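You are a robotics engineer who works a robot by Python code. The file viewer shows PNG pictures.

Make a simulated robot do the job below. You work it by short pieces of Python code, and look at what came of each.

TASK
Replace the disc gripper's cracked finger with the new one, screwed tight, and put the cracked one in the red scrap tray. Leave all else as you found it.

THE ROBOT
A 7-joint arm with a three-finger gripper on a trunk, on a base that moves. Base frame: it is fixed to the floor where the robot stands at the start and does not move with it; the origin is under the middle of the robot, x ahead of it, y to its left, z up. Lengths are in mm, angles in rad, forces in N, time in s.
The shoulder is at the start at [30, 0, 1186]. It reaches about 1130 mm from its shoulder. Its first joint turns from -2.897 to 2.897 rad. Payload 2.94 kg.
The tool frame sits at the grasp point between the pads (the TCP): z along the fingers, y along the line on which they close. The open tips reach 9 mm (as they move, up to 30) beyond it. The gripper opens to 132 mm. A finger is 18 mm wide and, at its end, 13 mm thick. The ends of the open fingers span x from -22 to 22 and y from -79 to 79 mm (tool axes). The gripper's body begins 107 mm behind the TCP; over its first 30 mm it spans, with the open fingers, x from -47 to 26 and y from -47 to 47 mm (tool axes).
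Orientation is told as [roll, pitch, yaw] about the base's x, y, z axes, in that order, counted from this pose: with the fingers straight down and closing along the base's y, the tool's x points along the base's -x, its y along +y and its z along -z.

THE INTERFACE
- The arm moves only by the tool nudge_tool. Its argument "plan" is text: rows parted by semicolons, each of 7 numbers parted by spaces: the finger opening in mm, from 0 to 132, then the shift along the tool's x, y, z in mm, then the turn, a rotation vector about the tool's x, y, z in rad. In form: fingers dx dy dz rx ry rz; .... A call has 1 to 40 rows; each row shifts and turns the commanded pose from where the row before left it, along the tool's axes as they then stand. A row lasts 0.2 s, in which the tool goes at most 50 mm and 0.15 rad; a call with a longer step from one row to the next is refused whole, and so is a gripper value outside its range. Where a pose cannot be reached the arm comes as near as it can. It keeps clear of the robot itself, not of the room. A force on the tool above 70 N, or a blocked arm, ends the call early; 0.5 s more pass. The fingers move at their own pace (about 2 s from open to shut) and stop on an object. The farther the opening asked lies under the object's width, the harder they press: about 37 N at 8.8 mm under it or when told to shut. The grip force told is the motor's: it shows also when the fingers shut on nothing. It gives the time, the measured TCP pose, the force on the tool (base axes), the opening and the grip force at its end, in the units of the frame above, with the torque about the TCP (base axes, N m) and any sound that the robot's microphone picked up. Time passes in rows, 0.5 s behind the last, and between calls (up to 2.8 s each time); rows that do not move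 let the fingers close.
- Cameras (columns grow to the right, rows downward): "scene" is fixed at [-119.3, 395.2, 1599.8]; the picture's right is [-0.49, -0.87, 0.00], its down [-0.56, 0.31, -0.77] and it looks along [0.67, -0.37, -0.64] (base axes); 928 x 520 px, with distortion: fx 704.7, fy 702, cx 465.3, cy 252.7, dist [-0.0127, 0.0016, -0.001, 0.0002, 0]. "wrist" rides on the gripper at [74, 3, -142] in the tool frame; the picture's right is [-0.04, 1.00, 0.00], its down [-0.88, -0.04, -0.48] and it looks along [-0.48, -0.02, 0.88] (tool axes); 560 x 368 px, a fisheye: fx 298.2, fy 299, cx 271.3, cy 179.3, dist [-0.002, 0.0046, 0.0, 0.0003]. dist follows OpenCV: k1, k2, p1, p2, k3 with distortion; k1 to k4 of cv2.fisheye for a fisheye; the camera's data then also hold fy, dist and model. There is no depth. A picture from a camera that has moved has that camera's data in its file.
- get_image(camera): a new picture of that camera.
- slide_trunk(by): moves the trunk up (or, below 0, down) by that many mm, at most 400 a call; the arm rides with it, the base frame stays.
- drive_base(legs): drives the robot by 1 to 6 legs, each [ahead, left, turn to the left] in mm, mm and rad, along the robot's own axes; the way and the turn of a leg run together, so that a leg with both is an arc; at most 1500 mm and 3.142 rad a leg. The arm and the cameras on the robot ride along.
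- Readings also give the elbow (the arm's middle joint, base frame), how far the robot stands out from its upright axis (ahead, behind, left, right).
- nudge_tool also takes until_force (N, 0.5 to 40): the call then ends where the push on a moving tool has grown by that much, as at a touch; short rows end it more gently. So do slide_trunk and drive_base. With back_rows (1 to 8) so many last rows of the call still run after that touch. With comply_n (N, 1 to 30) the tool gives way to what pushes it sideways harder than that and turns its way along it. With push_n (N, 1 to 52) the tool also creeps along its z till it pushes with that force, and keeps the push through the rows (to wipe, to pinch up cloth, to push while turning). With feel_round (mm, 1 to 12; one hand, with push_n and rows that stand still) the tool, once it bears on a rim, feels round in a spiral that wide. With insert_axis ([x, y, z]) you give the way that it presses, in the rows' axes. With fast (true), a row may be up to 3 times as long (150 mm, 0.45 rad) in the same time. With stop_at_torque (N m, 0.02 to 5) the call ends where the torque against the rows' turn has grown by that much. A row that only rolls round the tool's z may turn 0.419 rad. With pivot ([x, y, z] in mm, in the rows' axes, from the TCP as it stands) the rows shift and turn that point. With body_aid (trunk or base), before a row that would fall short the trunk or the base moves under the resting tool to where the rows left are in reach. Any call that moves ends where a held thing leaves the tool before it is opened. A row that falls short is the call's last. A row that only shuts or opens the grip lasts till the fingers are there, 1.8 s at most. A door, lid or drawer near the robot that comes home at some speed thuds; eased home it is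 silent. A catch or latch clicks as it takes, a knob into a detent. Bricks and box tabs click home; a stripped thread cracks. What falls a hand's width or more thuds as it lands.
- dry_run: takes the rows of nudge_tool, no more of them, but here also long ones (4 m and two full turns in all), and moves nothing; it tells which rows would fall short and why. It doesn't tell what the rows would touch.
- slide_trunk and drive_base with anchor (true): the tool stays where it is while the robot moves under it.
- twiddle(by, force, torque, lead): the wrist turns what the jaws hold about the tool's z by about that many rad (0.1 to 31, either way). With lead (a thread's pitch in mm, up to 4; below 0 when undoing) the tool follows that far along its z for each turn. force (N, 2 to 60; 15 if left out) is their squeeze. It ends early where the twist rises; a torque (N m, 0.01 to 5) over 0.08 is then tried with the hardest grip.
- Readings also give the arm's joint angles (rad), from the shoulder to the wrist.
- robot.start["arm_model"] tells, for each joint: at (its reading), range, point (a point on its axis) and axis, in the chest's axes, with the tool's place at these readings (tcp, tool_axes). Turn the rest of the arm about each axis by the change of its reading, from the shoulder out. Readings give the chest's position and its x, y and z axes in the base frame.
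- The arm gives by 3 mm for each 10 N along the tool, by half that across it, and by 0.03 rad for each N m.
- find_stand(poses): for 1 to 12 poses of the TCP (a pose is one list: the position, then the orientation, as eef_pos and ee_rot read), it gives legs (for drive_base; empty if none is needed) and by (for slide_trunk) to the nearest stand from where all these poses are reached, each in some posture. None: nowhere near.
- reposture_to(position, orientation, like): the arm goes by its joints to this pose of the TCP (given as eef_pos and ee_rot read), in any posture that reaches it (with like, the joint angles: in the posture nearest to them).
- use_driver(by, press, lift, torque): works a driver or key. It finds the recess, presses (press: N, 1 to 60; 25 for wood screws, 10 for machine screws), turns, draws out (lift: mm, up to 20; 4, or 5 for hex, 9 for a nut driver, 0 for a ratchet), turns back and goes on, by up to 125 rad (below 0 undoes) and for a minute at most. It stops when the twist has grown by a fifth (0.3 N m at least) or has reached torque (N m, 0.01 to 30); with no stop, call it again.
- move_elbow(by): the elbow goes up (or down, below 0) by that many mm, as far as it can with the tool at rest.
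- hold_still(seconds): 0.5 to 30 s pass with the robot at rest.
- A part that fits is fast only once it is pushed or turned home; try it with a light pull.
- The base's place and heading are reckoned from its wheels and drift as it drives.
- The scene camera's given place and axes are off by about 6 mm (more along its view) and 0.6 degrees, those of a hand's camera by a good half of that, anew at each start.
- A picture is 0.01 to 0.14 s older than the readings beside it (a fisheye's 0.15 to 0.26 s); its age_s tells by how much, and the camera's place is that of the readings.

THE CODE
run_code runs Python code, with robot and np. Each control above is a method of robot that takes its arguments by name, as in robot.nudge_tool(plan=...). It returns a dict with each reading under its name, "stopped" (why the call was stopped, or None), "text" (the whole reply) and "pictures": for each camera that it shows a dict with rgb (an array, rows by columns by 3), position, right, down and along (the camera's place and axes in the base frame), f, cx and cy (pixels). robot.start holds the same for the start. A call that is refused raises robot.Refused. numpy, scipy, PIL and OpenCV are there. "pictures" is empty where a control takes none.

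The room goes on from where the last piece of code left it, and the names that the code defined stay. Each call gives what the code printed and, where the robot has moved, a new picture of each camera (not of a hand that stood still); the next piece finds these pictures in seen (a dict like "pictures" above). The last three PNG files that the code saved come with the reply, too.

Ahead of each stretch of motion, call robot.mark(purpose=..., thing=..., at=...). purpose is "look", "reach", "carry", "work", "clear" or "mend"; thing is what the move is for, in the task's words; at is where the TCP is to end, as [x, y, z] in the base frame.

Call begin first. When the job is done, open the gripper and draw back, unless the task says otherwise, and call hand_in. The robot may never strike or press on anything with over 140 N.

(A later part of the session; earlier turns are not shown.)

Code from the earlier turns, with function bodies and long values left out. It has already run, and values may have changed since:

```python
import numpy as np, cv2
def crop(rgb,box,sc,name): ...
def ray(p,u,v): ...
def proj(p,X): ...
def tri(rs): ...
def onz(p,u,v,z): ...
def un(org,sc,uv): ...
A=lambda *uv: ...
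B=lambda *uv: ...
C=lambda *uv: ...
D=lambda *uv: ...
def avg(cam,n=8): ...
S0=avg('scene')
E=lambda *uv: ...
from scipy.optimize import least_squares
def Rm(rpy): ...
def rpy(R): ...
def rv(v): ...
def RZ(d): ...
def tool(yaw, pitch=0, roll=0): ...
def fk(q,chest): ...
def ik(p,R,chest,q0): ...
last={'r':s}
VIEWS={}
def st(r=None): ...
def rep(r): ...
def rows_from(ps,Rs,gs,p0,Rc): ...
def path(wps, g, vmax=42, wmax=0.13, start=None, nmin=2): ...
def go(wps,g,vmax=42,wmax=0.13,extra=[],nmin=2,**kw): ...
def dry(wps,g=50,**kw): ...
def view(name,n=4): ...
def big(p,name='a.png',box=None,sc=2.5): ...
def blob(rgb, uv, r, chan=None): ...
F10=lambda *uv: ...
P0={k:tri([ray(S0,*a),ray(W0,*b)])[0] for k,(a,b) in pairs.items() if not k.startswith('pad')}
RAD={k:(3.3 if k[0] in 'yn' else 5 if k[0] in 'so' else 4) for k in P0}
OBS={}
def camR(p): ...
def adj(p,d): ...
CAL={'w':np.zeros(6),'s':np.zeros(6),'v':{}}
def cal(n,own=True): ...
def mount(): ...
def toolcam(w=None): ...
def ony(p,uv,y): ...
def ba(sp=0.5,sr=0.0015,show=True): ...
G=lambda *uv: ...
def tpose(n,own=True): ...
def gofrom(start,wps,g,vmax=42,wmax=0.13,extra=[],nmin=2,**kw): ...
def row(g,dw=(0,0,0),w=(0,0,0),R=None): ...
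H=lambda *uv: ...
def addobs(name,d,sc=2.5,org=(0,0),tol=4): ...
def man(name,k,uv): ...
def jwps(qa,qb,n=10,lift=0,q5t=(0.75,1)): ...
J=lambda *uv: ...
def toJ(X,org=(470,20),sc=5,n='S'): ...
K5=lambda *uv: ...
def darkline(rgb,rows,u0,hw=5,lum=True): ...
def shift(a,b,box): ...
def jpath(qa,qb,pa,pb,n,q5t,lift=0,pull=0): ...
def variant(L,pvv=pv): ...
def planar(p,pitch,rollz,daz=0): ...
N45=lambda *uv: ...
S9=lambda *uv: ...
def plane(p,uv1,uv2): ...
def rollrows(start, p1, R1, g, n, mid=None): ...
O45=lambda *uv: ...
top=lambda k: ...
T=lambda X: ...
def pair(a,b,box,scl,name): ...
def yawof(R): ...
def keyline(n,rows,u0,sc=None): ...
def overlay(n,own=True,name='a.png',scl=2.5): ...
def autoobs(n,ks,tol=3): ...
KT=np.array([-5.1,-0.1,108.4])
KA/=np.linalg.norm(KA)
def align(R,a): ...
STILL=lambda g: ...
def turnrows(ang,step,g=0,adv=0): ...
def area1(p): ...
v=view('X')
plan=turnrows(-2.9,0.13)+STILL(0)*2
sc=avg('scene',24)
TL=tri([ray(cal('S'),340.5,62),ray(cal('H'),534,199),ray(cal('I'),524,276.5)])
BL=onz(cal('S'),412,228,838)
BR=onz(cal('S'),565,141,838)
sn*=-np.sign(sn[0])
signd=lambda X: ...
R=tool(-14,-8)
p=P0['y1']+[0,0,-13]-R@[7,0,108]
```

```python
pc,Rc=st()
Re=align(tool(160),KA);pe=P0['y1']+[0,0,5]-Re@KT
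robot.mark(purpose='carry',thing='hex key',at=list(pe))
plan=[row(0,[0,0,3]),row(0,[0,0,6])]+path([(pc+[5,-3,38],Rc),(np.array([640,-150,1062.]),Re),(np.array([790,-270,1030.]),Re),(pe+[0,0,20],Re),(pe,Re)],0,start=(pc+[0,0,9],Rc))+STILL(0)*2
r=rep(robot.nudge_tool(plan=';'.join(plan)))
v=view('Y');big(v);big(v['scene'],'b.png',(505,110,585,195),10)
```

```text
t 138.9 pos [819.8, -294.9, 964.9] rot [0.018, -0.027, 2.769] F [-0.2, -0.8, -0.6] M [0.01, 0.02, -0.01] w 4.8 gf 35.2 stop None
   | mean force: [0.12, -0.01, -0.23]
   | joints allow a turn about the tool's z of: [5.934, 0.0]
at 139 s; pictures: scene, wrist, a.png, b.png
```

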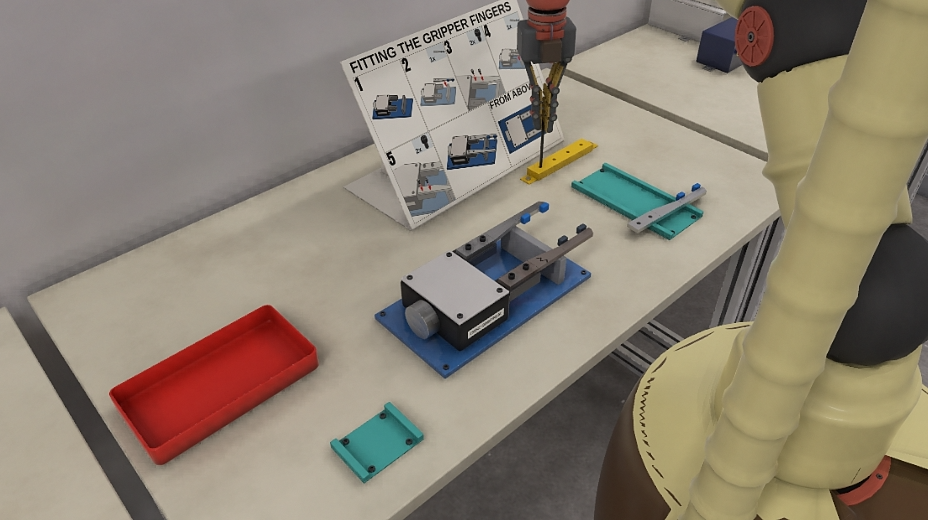

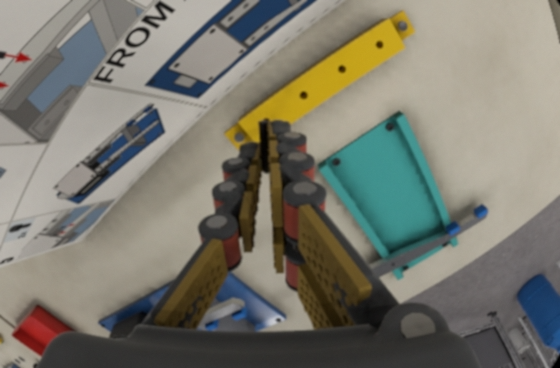

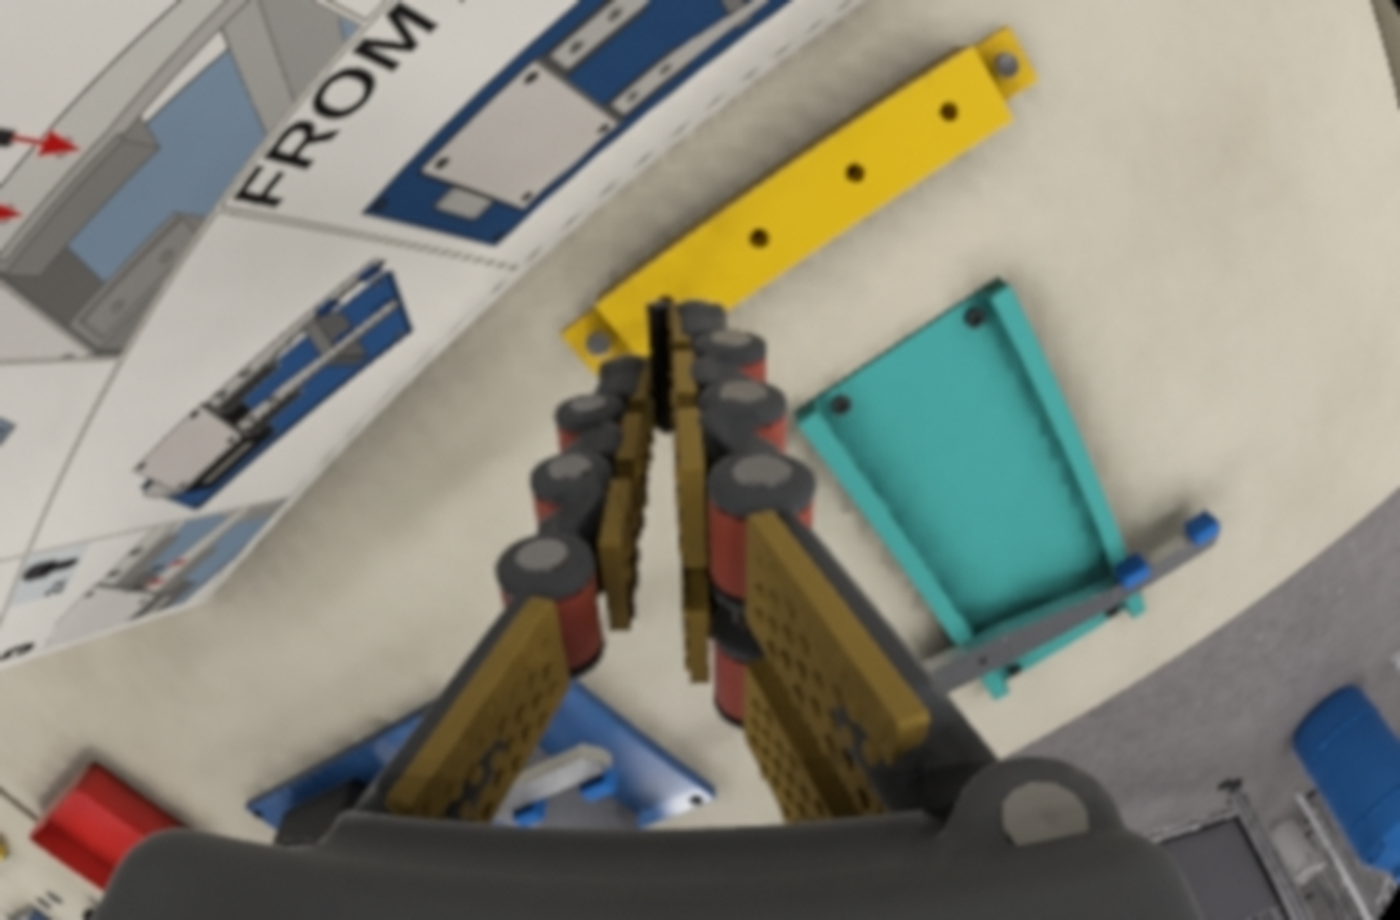

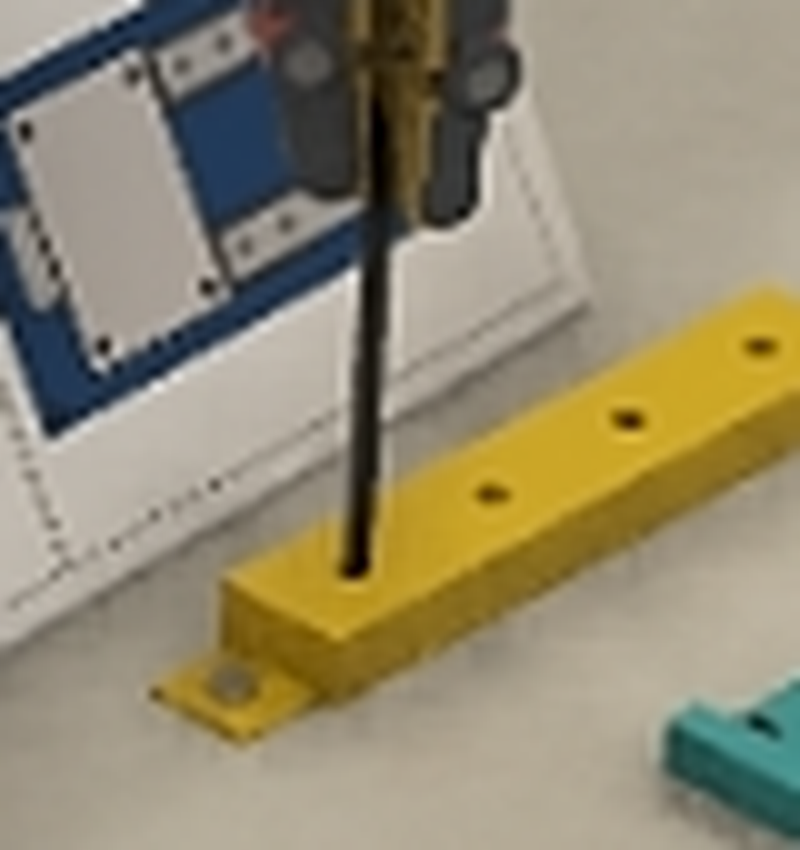

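```python
for k in [k for k in OBS if k[0]=='V']: OBS.pop(k)
OBS.pop(('W','o2'),None)
addobs('Y',dict(y2=(759,238),y3=(855,172),y4=(949,111),r3=(974,316),r4=(841,404)));man('Y','g1',un((0,0),2.5,(598,343)))
def ba2(*a,**k):
    import io,contextlib
    f=io.StringIO()
    with contextlib.redirect_stdout(f): ba(0.8,0.003,show=k.get('show',[]))
    for l in f.getvalue().split('\n'):
        if l.split(' ')[0] in list(a)+k.get('show',[]): print(l)
ba2('w','Y',show=['y1','y2','y3','y4'])
sc=avg('scene',16);cf=keyline('Y',list(range(146,165)),lambda r:541.5-(r-146)*0.07,sc)
pc,Rc=tpose('Y');print('tip-hole',pc+Rc@KT-P0['y1'],Rc@KA,last['r']['joint angles'])
pr=proj(cal('S'),P0['y1'])[0];print('lateral px',np.polyval(cf,pr[1])-pr[0],pr,OBS[('S','y1')])
```

```text
w [ 4.08 -0.69  1.7 ] [-2.75 -2.38 -2.55] sd [0.31 0.42 0.57] [1.59 1.42 1.31] 
Y rms 0.09 {} [0.1  0.02 0.51] [0.18 1.82 2.39]
y1 [ 811.43 -290.99  855.41] [0.62 0.55 0.82]
y2 [ 820.87 -329.98  855.26] [0.55 0.56 0.81]
y3 [ 830.03 -368.74  855.32] [0.58 0.61 0.84]
y4 [ 838.97 -407.61  855.46] [0.62 0.68 0.87]
Y resid 0.1 normal in tool [ 0.24 -0.97 -0.01] offset of key from model at z=40,108: [np.float64(0.13), np.float64(0.63)]
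tip-hole [-1.37 -1.36  1.  ] [-0.   -0.02 -1.  ] [0.244, 0.712, 0.408, 0.99, -0.017, 1.052, -3.005]
lateral px 0.6866564230575705 [539.66 166.57] [539.8  166.53]
at 139 s; pictures: none, as the robot has not moved
```

```python
robot.mark(purpose='carry',thing='hex key',at=list(pc+[1,1,-14]))
kd_=Rc@KA
rows=[row(0,[1.0,0.85,0.0],R=Rc),row(0,kd_*0.3,R=Rc)]+[row(0,kd_*0.8,R=Rc)]*3+[row(0,kd_*2.5,R=Rc)]*4+[row(0,kd_*1.0,R=Rc)]*4
r=rep(robot.nudge_tool(plan=';'.join(rows),until_force=4))
```

```text
t 142.4 pos [821.5, -294.4, 951.8] rot [0.015, -0.034, 2.779] F [-0.4, -0.3, 1.1] M [0.02, -0.02, 0.04] w 4.8 gf 36.1 stop stopped in row 13: the force on the tool changed by as much as was asked; the commanded pose now lies on the row's line, as far along as the tool got
   | joints allow a turn about the tool's z of: [5.934, 0.0]
   | stopped in row 13: the force on the tool changed by as much as was asked; the commanded pose now lies on the row's line, as far along as the tool got
at 142 s; pictures: scene, wrist
```

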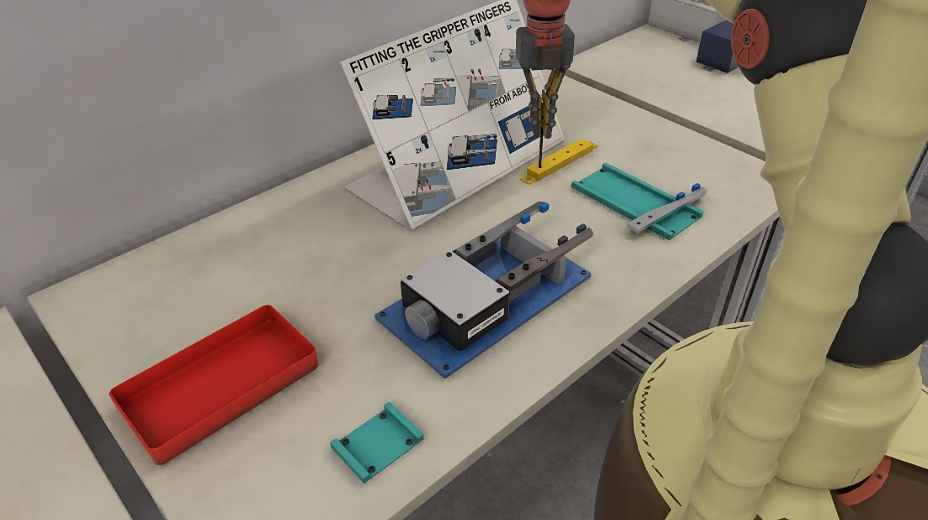

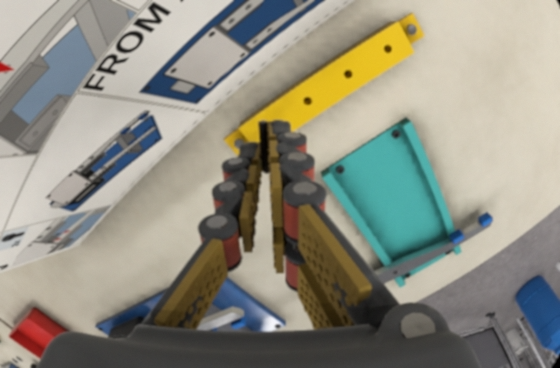

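```python
pc,Rc=st()
Re=tool(-30);pe=np.r_[P0['s1'][:2],938+16]
robot.mark(purpose='reach',thing='inner screw of the cracked finger',at=list(pe))
plan=[row(20)]+path([(pc+[0,0,32],Rc),(np.array([765,-255,1015.]),tool(120)),(np.array([660,-160,1020.]),tool(55)),(np.array([545,-60,990.]),tool(-15)),(pe,Re)],20,wmax=0.134)+STILL(20)*2
print(len(plan));r=rep(robot.nudge_tool(plan=';'.join(plan)))
v=view('Z');big(v,'a.png',(170,50,370,230),6);big(v['scene'],'b.png',(470,215,560,305),10)
```

```text
32
t 149.7 pos [521.5, -38.6, 952.2] rot [-0.004, 0.002, -0.526] F [-0.1, 0.4, -0.4] M [0.0, 0.0, -0.02] w 20.2 gf 0.0 stop None
   | mean force: [0.08, -0.26, 0.36]
   | joints allow a turn about the tool's z of: [2.269, -3.665]
at 150 s; pictures: scene, wrist, a.png, b.png
```

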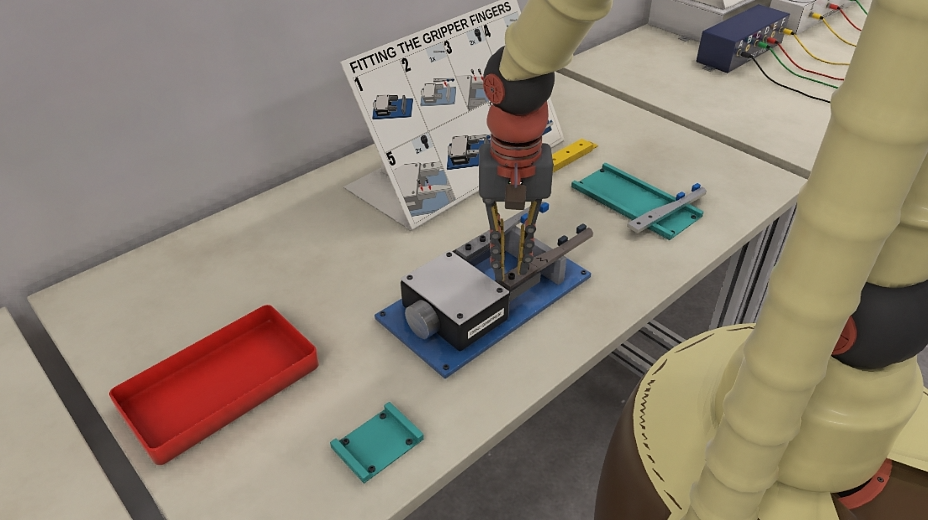

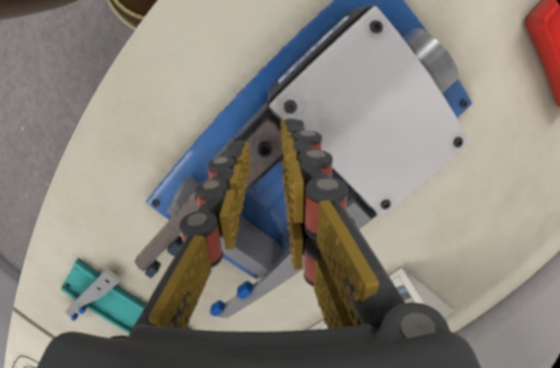

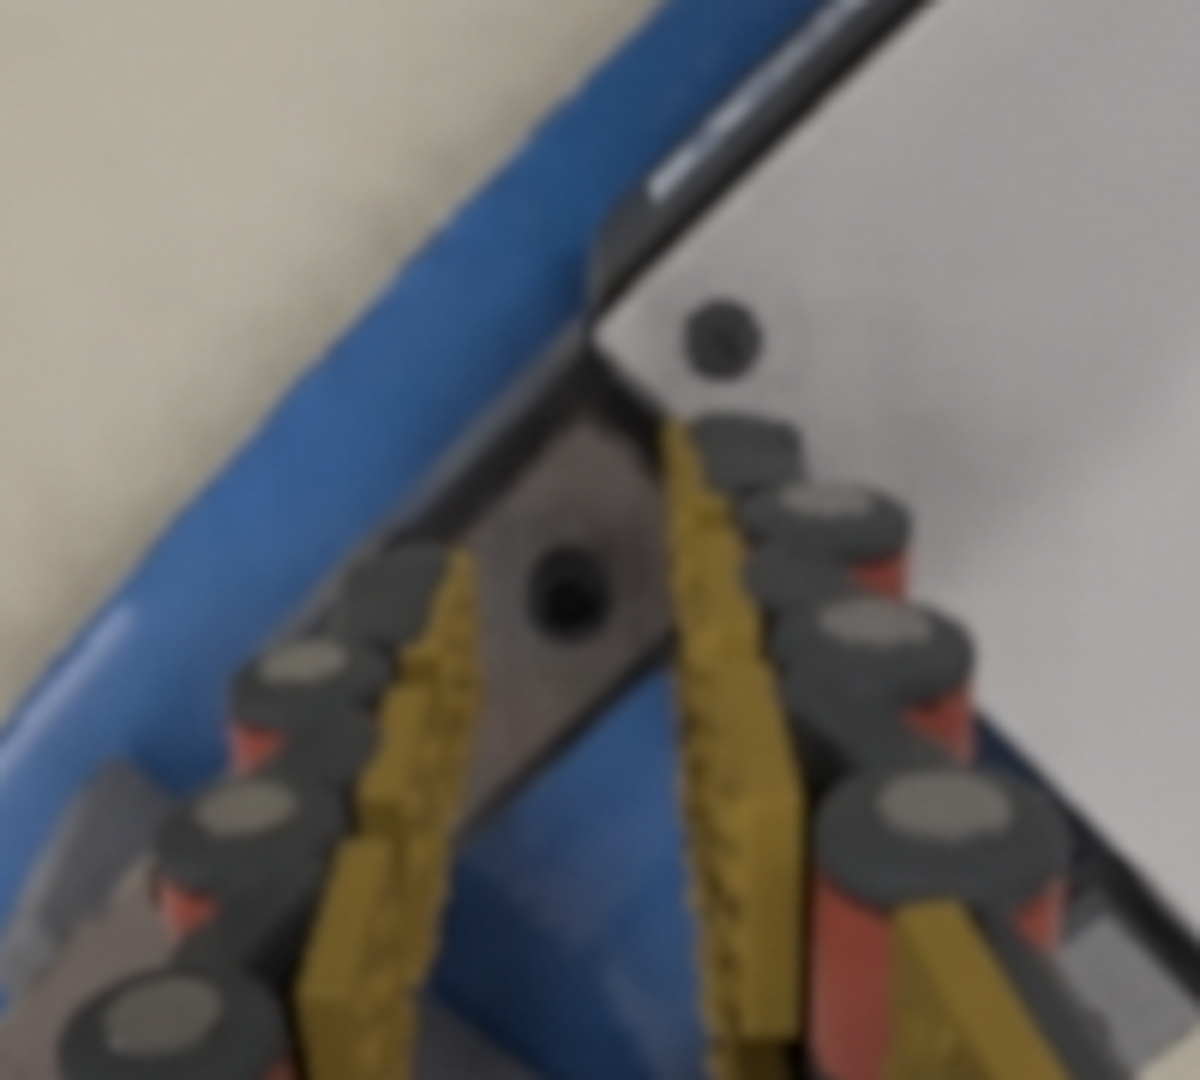

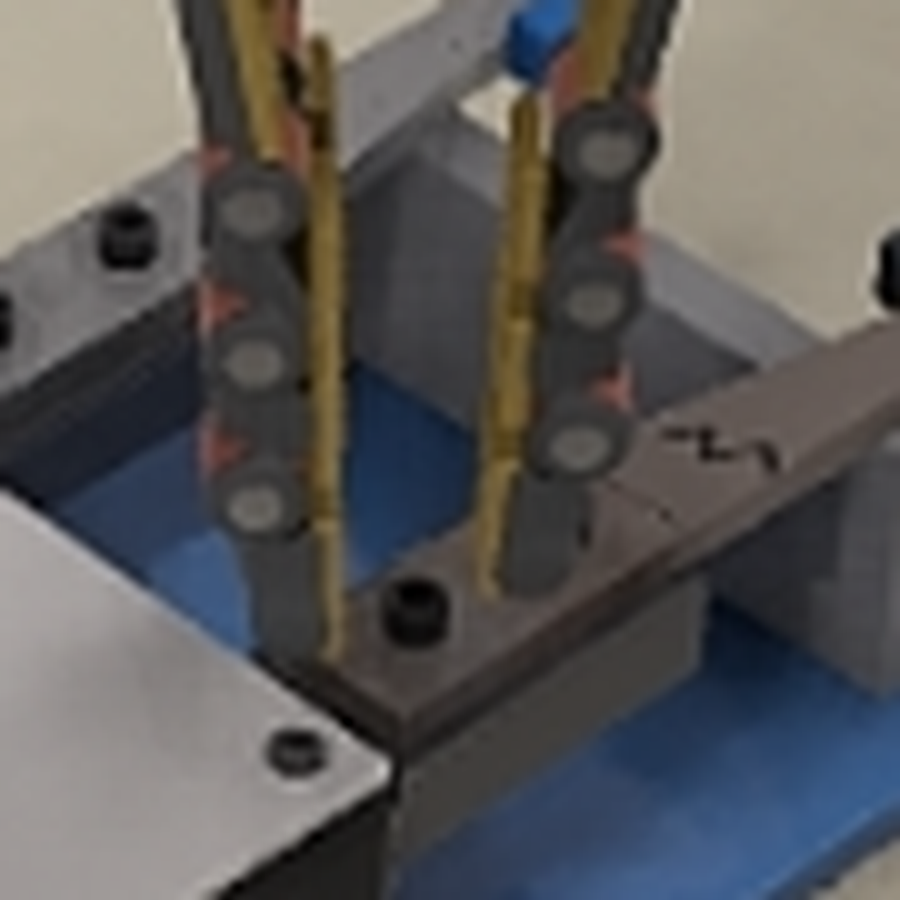

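```python
for k in('s1','s2','o1','o2'):RAD[k]=4.4
autoobs('Z',['c1','c2','c3','c4','p1','p3','nh1','nh2'],4)
Z6=lambda *uv:un((170,50),6,uv)
man('Z','s1',Z6(569,593)+np.array([0,-0.3]))
ba2('w','Z',show=['s1','s2','c1'])
pc,Rc=tpose('Z');print(pc,rpy(Rc),Rc.T@(P0['s1']-pc))
Tz=lambda *uv:un((470,215),10,uv)
print('cover corner',tri([ray(cal('S'),*Tz(393,768)),ray(cal('Z'),*Z6(591,336))]))
print('finger corner',tri([ray(cal('S'),*Tz(402,712)),ray(cal('Z'),*Z6(583,395)),ray(cal('Q'),*un((150,30),5,(452,247)))]))
print('finger corner2',tri([ray(cal('S'),*Tz(285,637)),ray(cal('Q'),*un((150,30),5,(578,202)))]))
print('crack',tri([ray(cal('S'),*Tz(708,432)),ray(cal('R'),*un((150,30),5,(718,313)))]))
g=v['rgb'].astype(float).mean(2);print(g[148,254:276].round())
```

```text
w [ 3.93 -0.64  1.73] [-2.41 -1.79 -2.07] sd [0.31 0.41 0.57] [1.53 1.37 1.29] 
Z rms 0.10 {} [-1.84  0.5   0.26] [0.6  2.14 5.22]
c1 [505.84 -12.26 908.18] [0.38 0.36 0.78]
s1 [520.88 -41.5  909.74] [0.38 0.37 0.79]
s2 [527.87 -70.74 909.5 ] [0.42 0.39 0.8 ]
[519.55 -39.23 953.89] [ 0.   -0.   -0.53] [-2.27 -1.34 44.15]
cover corner (array([498.54, -24.  , 905.63]), [0.1, 0.1])
finger corner (array([504.64, -28.75, 908.31]), [0.9, 1.8, 1.2])
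finger corner2 (array([529.37, -24.18, 906.47]), [0.5, 0.5])
crack (array([ 537.12, -103.23,  906.86]), [0.2, 0.2])
[75. 74. 70. 61. 47. 37. 30. 24. 16. 13. 12. 14. 16. 19. 22. 24. 30. 38. 48. 53. 55. 55.]
at 150 s; pictures: none, as the robot has not moved
```

```python
SX=6.3
Re=tool(-45);pe=np.r_[P0['s1'][:2],909.3+29.6]-Re@[SX,0,0]
robot.mark(purpose='reach',thing='inner screw of the cracked finger',at=list(pe))
gofrom((pc,Rc),[(pe+[0,0,7],Re),(pe,Re)],15,vmax=7,extra=STILL(15)*2)
v=view('a1');big(v,'a.png',(215,90,325,200),10)
autoobs('a1',['c1','c2','c3','c4','p1','p3','nh1','nh2'],4);ba2('a1');pc,Rc=tpose('a1');print(pc,Rc.T@(P0['s1']-pc))
```

```text
t 150.8 pos [526.2, -47.6, 938.3] rot [-0.009, 0.0, -0.781] F [-0.8, -0.5, 0.2] M [0.01, 0.02, -0.04] w 14.8 gf 0.0 stop None
   | mean force: [0.19, 0.01, 0.14]
   | joints allow a turn about the tool's z of: [1.92, -3.84]
miss a1 c2 [349.28 -16.59] None
a1 rms 0.61 {'nh1': [1.9, 0.9], 'nh2': [-0.8, -0.1]} [ 0.34 -0.48 -0.03] [-0.66 -0.16  0.73]
[525.08 -45.73 939.22] [ 5.92  0.16 29.39]
at 151 s; pictures: scene, wrist, a.png
```

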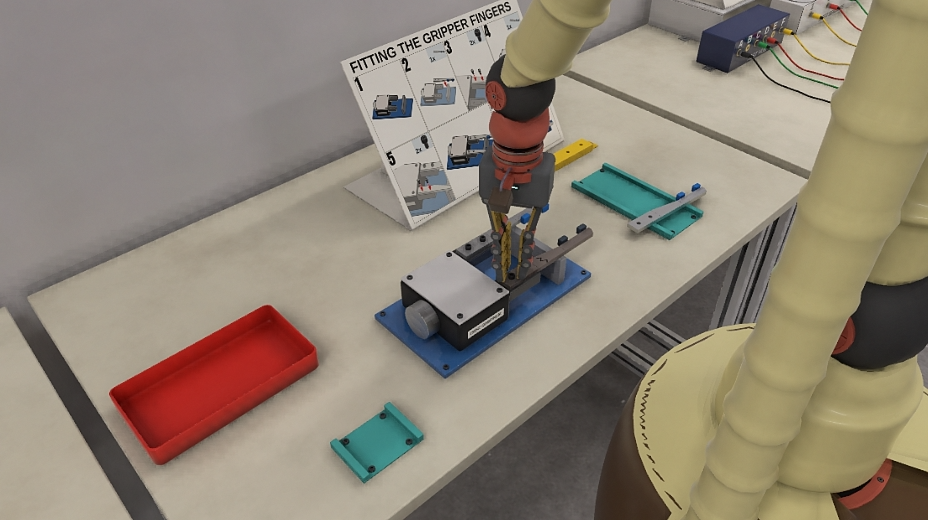

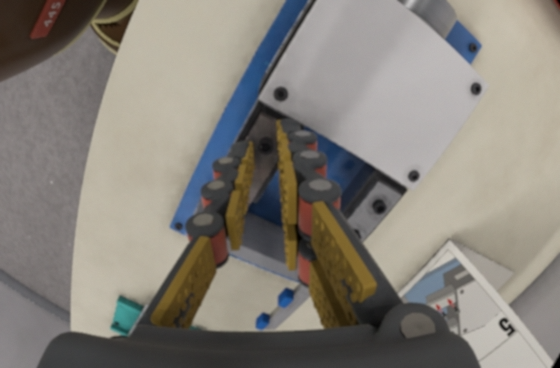

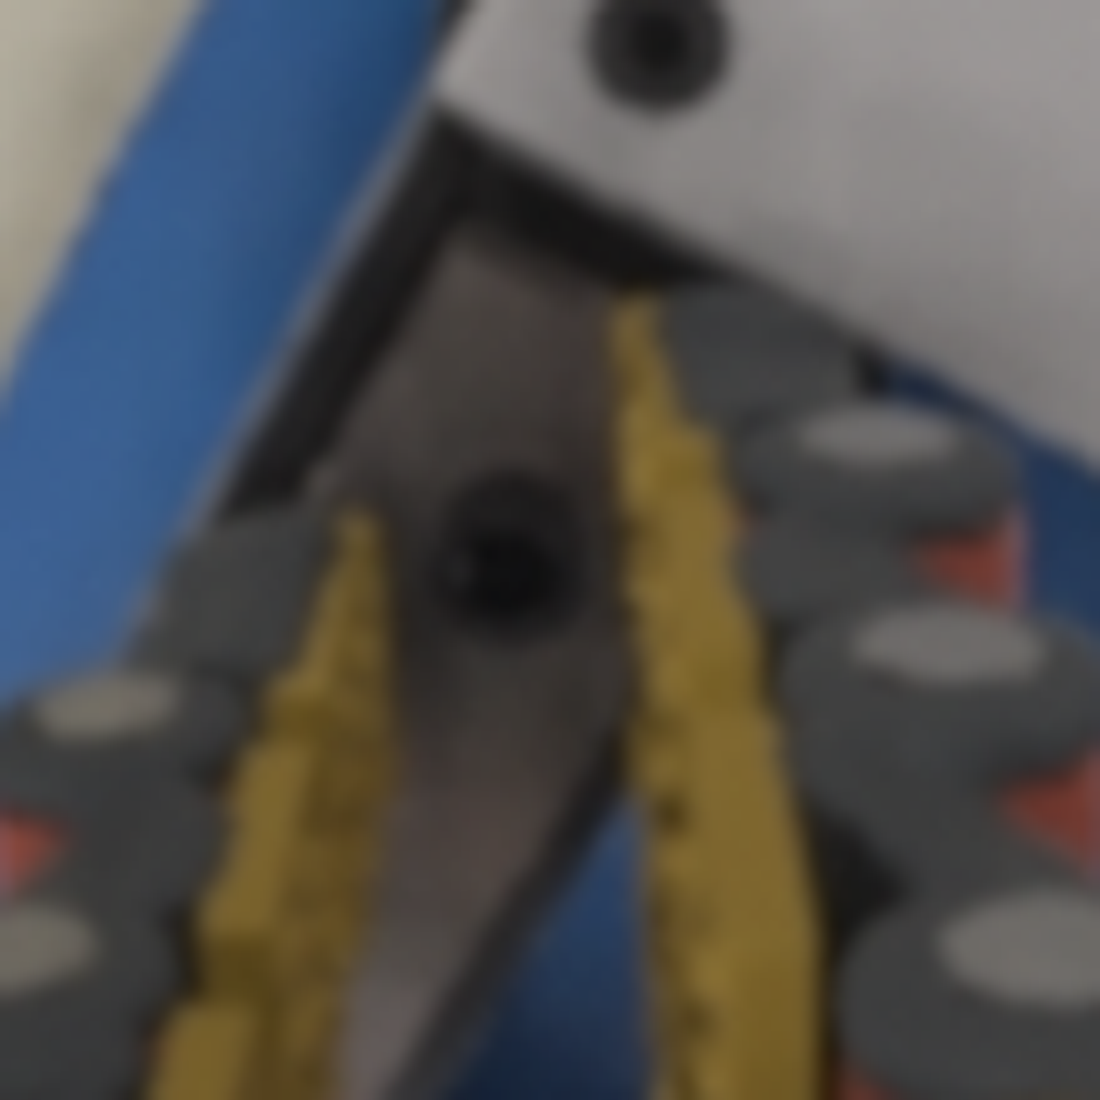

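```python
for k in('nh1','nh2'):OBS.pop(('a1',k),None)
PV=[6.0,0,29.5]
def rollrows(ang,g,step=0.40):
    n=int(np.ceil(abs(ang)/step))+1;w=np.ones(n);w[0]=w[-1]=0.5;w*=ang/w.sum()
    return ['%.1f 0 0 0 0 0 %.5f'%(g,a) for a in w]
robot.mark(purpose='work',thing='inner screw of the cracked finger',at=list(pc))
r=rep(robot.nudge_tool(plan='5 0 0 0 0 0 0;5 0 0 0 0 0 0;5 0 0 0 0 0 0'))
ang=np.radians(220)
r=rep(robot.nudge_tool(plan=';'.join(['5 0 0 -0.3 0 0 0']+rollrows(-ang,5)+STILL(5)*3),pivot=PV,stop_at_torque=0.3))
v=view('a2');big(v,'a.png',(215,90,325,200),10)
```

```text
t 152.2 pos [526.1, -45.6, 938.8] rot [-0.001, -0.003, -0.781] F [-1.5, 4.5, -0.8] M [0.07, -0.04, -0.04] w 8.4 gf 23.9 stop None
   | mean force: [0.13, 1.92, -0.14]
   | joints allow a turn about the tool's z of: [1.92, -3.84]
Traceback (most recent call last):
  File "code65", line 10, in <module>
    r=rep(robot.nudge_tool(plan=';'.join(['5 0 0 -0.3 0 0 0']+rollrows(-ang,5)+STILL(5)*3),pivot=PV,stop_at_torque=0.3))
          ~~~~~~~~~~~~~~~~^^^^^^^^^^^^^^^^^^^^^^^^^^^^^^^^^^^^^^^^^^^^^^^^^^^^^^^^^^^^^^^^^^^^^^^^^^^^^^^^^^^^^^^^^^^^^
Refused: row 3 steps farther than a row can; nothing moved
at 152 s; pictures: scene, wrist
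```

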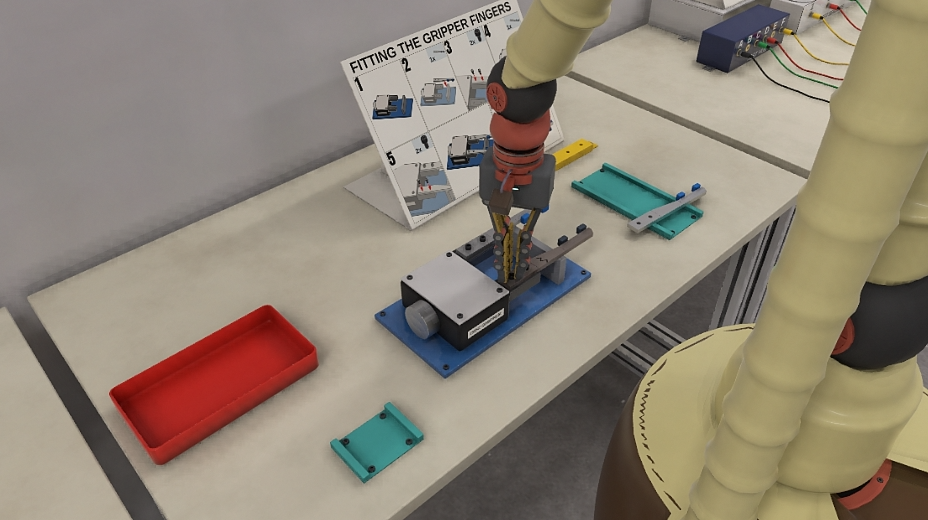

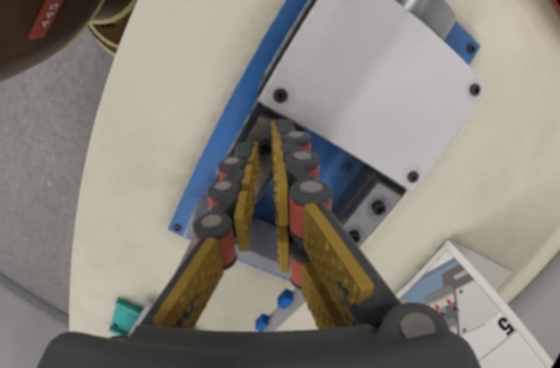

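```python
def spin(ang,g,lead=0.0,step=0.28):
    n=int(np.ceil(abs(ang)/step))+2;w=np.ones(n);w[0]=w[-1]=0.35;w[1]=w[-2]=0.7;w*=ang/w.sum()
    return ['%.1f 0 0 %.4f 0 0 %.5f'%(g,lead*a/2/np.pi,a) for a in w]
r=rep(robot.nudge_tool(plan=';'.join(spin(-ang,5,0.8)+STILL(5)*4),pivot=PV,fast=True,stop_at_torque=0.3))
v=view('a2');big(v,'a.png',(215,90,325,200),10)
```

```text
t 156.3 pos [516.9, -40.8, 938.6] rot [0.002, -0.003, 3.062] F [0.0, 2.0, 1.9] M [0.02, -0.06, -0.02] w 8.4 gf 25.9 stop None
   | mean force: [0.42, 2.53, 1.82]
   | joints allow a turn about the tool's z of: [5.76, 0.0]
at 156 s; pictures: scene, wrist, a.png
```

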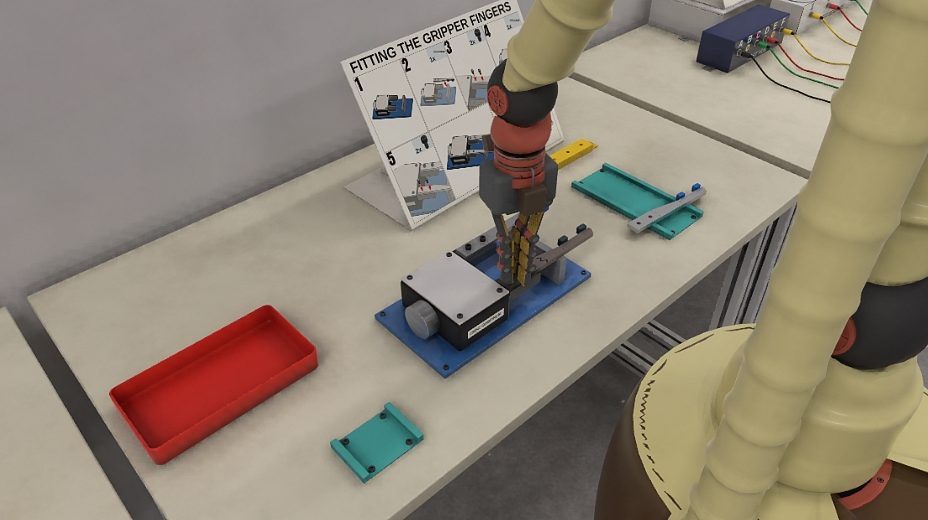

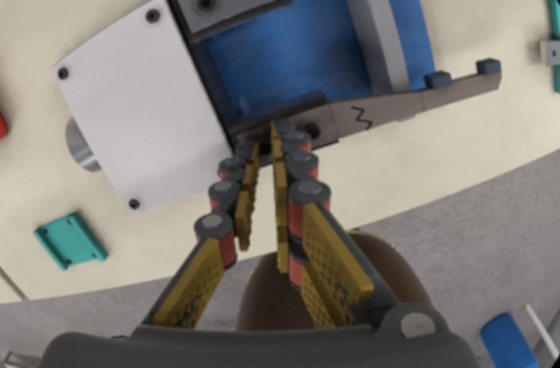

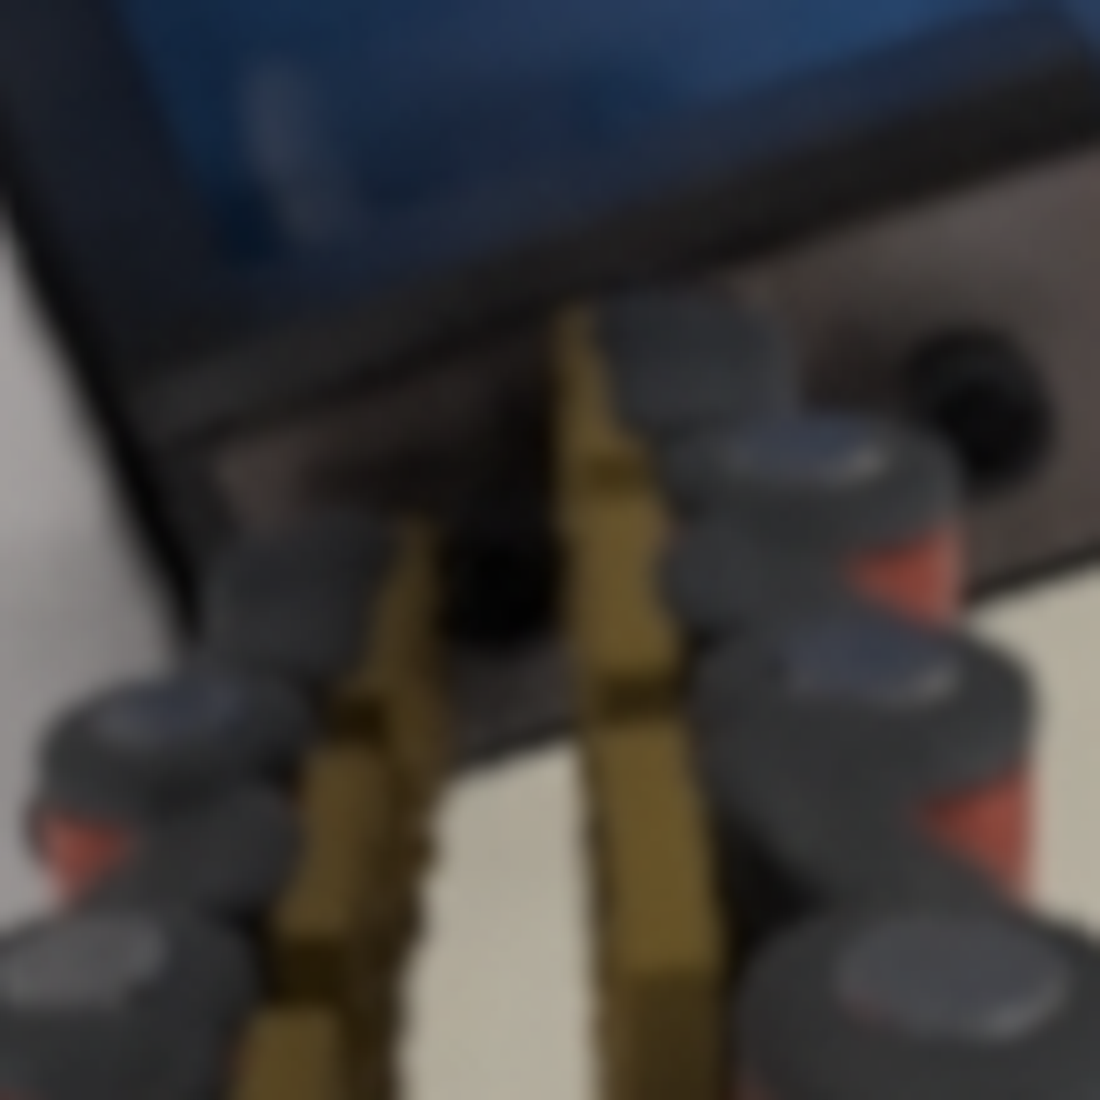

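```python
def meanF(r):
    import re
    m=re.search(r'mean force: \[(.*?)\]',r['text']);return np.array([float(x) for x in m.group(1).split(',')]) if m else np.array(r['contact_force'])
def addz(rows,dz,last_n=None):
    n=last_n or len(rows);out=list(rows[:-n])
    for rw in rows[-n:]:
        x=np.array(rw.split(),float);x[3]+=dz/n;out.append('%.1f %.4f %.4f %.4f %.5f %.5f %.5f'%tuple(x))
    return out
def unstroke(ang,down,shiftw=(0,0,0),pull=1.5):
    R=st()[1];d=R.T@np.array(shiftw,float)
    r=robot.nudge_tool(plan=';'.join(['14 %.3f %.3f 0 0 0 0'%tuple(d[:2]),'14 0 0 0 0 0 0']+addz(spin(ang,14,0,0.38),down)+STILL(14)),pivot=PV,fast=True);last['r']=r
    if r['stopped']: rep(r);return None
    r=robot.nudge_tool(plan=';'.join(STILL(5)+STILL(5)+addz(spin(-ang,5,0.8),-pull,5)+STILL(5)*4),pivot=PV,fast=True,stop_at_torque=0.3);last['r']=r
    F=meanF(r);print(r['time_s'],r['eef_pos'],round(yawof(st()[1]),1),'F',F,'w',r['grip_width'],r['stopped'],r.get('sound'))
    return None if r['stopped'] else F
ang=np.radians(224)
F=unstroke(ang,0.3,(0,0.35,0));
if F is not None and F[2]<-1.5: F=unstroke(ang,1.5+0.4)
v=view('a3');big(v,'a.png',(215,90,325,200),10);big(v['scene'],'b.png',(480,235,550,305),12)
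```

```text
165.6 [516.7, -42.5, 937.8] 175.4 F [-1.33  3.25 -0.32] w 8.8 None None
at 166 s; pictures: scene, wrist, a.png, b.png
```

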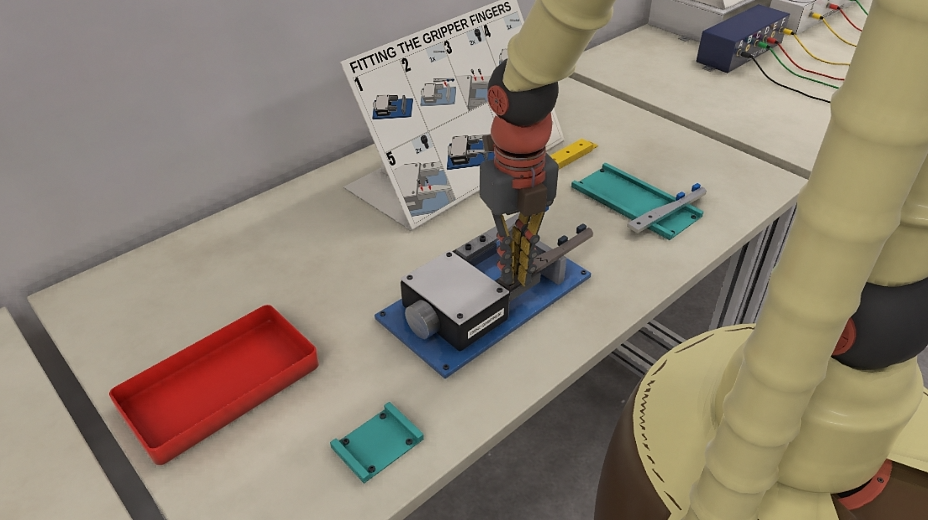

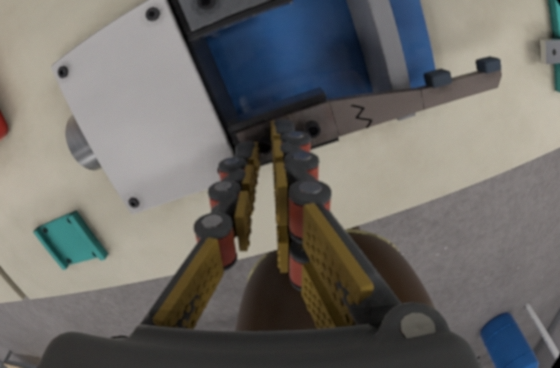

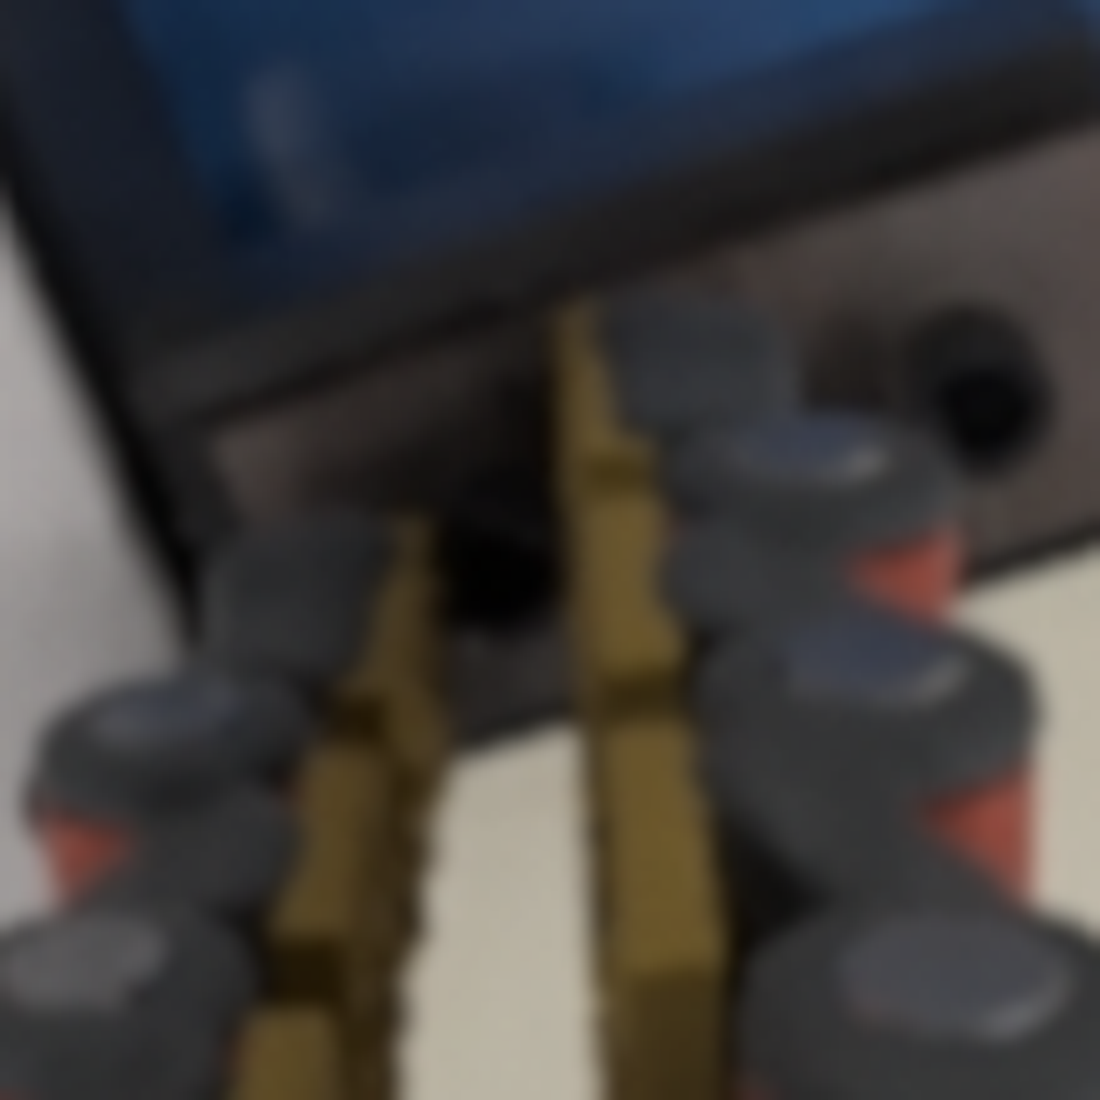

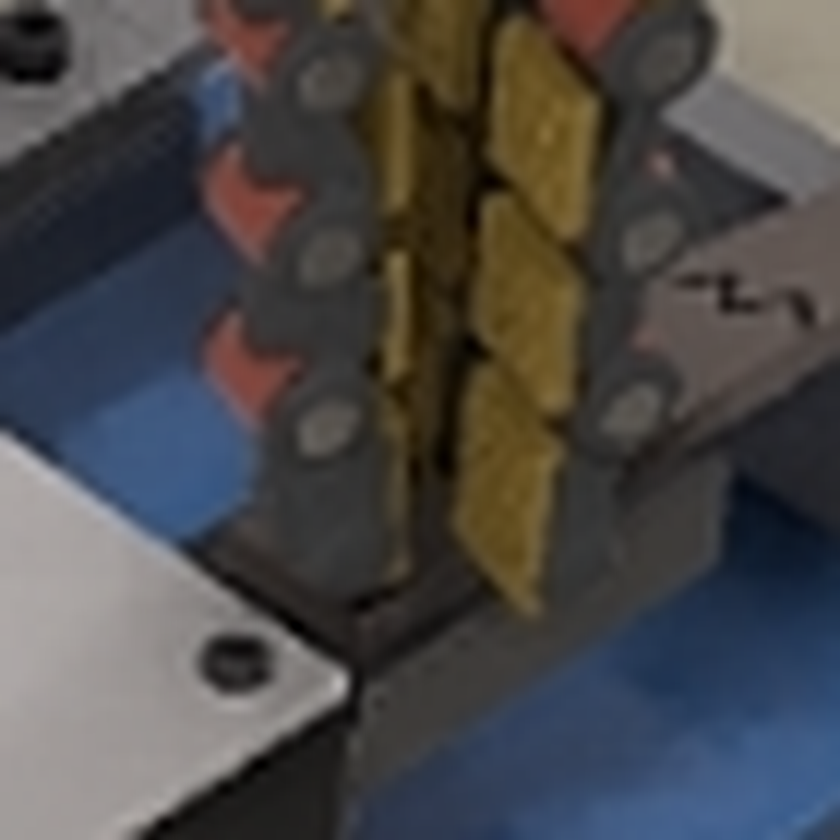

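```python
FIX=['c1','c2','c3','c4','p1','p2','p3','o1','o2','y1','y2','y3','y4','r1','r2','r3','r4','k1','k2','k3','k4']
def selfmask(rgb,uv):
    u,v=uv;return (v>318) or (v>112 and abs(u-268)<45+(v-112)*0.42)
def reg(n,ks=None,verbose=False):
    p=VIEWS[n];CAL['v'].pop(n,None);ks=ks or FIX;d=np.zeros(6);base=cal(n,False)
    for it in range(2):
        q=adj(base,d);K=[];U=[]
        for k in ks:
            uv=proj(q,P0[k])[0];D=np.linalg.norm(P0[k]-q['position'])
            if (P0[k]-q['position'])@q['along']<0 or D>430 or not(8<uv[0]<552 and 8<uv[1]<360) or selfmask(p['rgb'],uv): continue
            b=blob(p['rgb'],uv,RAD[k]*p['f']/D)
            if b is not None and np.linalg.norm(b-uv)<(5 if it==0 else 1.2): K.append(k);U.append(b)
        if not K: print('no features');return tpose(n,False)
        X=np.array([P0[k] for k in K]);U=np.array(U)
        f=lambda d:np.r_[d[:3]/1.0,d[3:]/0.003,(proj(adj(base,d),X)-U).ravel()/0.25]
        d=least_squares(f,d,loss='soft_l1',x_scale=[1,1,1,.003,.003,.003]).x
    CAL['v'][n]=d
    if verbose: print(n,K,'rms %.2f'%np.sqrt(np.mean((proj(adj(base,d),X)-U)**2)),d[:3],d[3:]*1e3)
    return tpose(n)
for n in('a1','a2','a3'):
    pc,Rc=reg(n,verbose=True);print(pc,rpy(Rc).round(3).tolist(),'screw in tool',Rc.T@(P0['s1']-pc),'raw',tpose(n,False)[0])
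print(last['r']['text'])
```

```text
a1 ['c1', 'c3', 'c4', 'p3', 'o1'] rms 0.05 [ 0.3  -0.29  0.07] [ 0.62 -0.02  1.04]
[525.09 -45.78 939.13] [-0.006, 0.002, -0.784] screw in tool [ 5.93  0.17 29.31] raw [525.08 -46.2  939.38]
a2 ['c2', 'c3', 'c4', 'k2'] rms 0.10 [0.28 0.01 0.62] [-1.44  0.21 -4.87]
[515.79 -41.17 939.21] [0.001, -0.003, 3.063] screw in tool [ 5.16 -0.05 29.37] raw [516.35 -40.93 939.64]
a3 ['c2', 'c3', 'k2'] rms 0.32 [-1.01  1.38 -0.22] [9.95 8.42 0.32]
[514.6  -40.66 940.23] [0.011, 0.004, 3.065] screw in tool [ 6.18  0.06 30.43] raw [514.36 -40.3  940.14]
time_s: 165.6
eef_pos: [516.7, -42.5, 937.8]
ee_rot: [0.002, -0.005, 3.061]
contact_force: [-2.0, 2.8, -0.2]
mean force: [-1.33, 3.25, -0.32]
moment: [0.06, 0.0, 0.01]
grip_width: 8.8
grasp_force: 21.7
joint angles: [-0.164, 0.028, 0.679, 1.936, 0.002, 0.501, -2.899]
elbow: [281.5, -80.6, 1552.3]
joints allow a turn about the tool's z of: [5.76, 0.0]
trunk travel left (down, up): [-249.0, 291.0]
robot x, y, heading: [69.5, -113.5, -0.002]
stands out: [541.0, 295.0, 275.0, 270.0]
chest position: [75.2, -109.8, 1183.3]
chest axes: [[1.0, 0.0, -0.0033], [-0.0001, 1.0, -0.002], [0.0033, 0.002, 1.0]]
at 166 s; pictures: none, as the robot has not moved
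```

```python
def back(ang,down,shiftw=(0,0,0),g=14):
    R=st()[1];d=R.T@np.array(shiftw,float)
    r=robot.nudge_tool(plan=';'.join(['%.1f %.3f %.3f 0 0 0 0'%(g,*d[:2]),'%.1f 0 0 0 0 0 0'%g]+addz(spin(ang,g,0,0.38),down)+STILL(g)*2),pivot=PV,fast=True);last['r']=r
    if r['stopped']: rep(r)
back(ang,1.5)
v=view('a4',8);pc,Rc=reg('a4',verbose=True);print(pc,'screw in tool',Rc.T@(P0['s1']-pc))
pair(S0,v['scene'],(497,260,529,290),22,'a.png');big(v,'b.png',(215,90,325,200),10)
```

```text
a4 ['c1', 'c3', 'c4', 'p3', 'o1'] rms 0.08 [-0.13 -1.37 -0.47] [ 1.11  1.47 -3.92]
[525.12 -46.4  938.53] screw in tool [ 6.41  0.11 28.71]
at 170 s; pictures: scene, wrist, a.png, b.png
```

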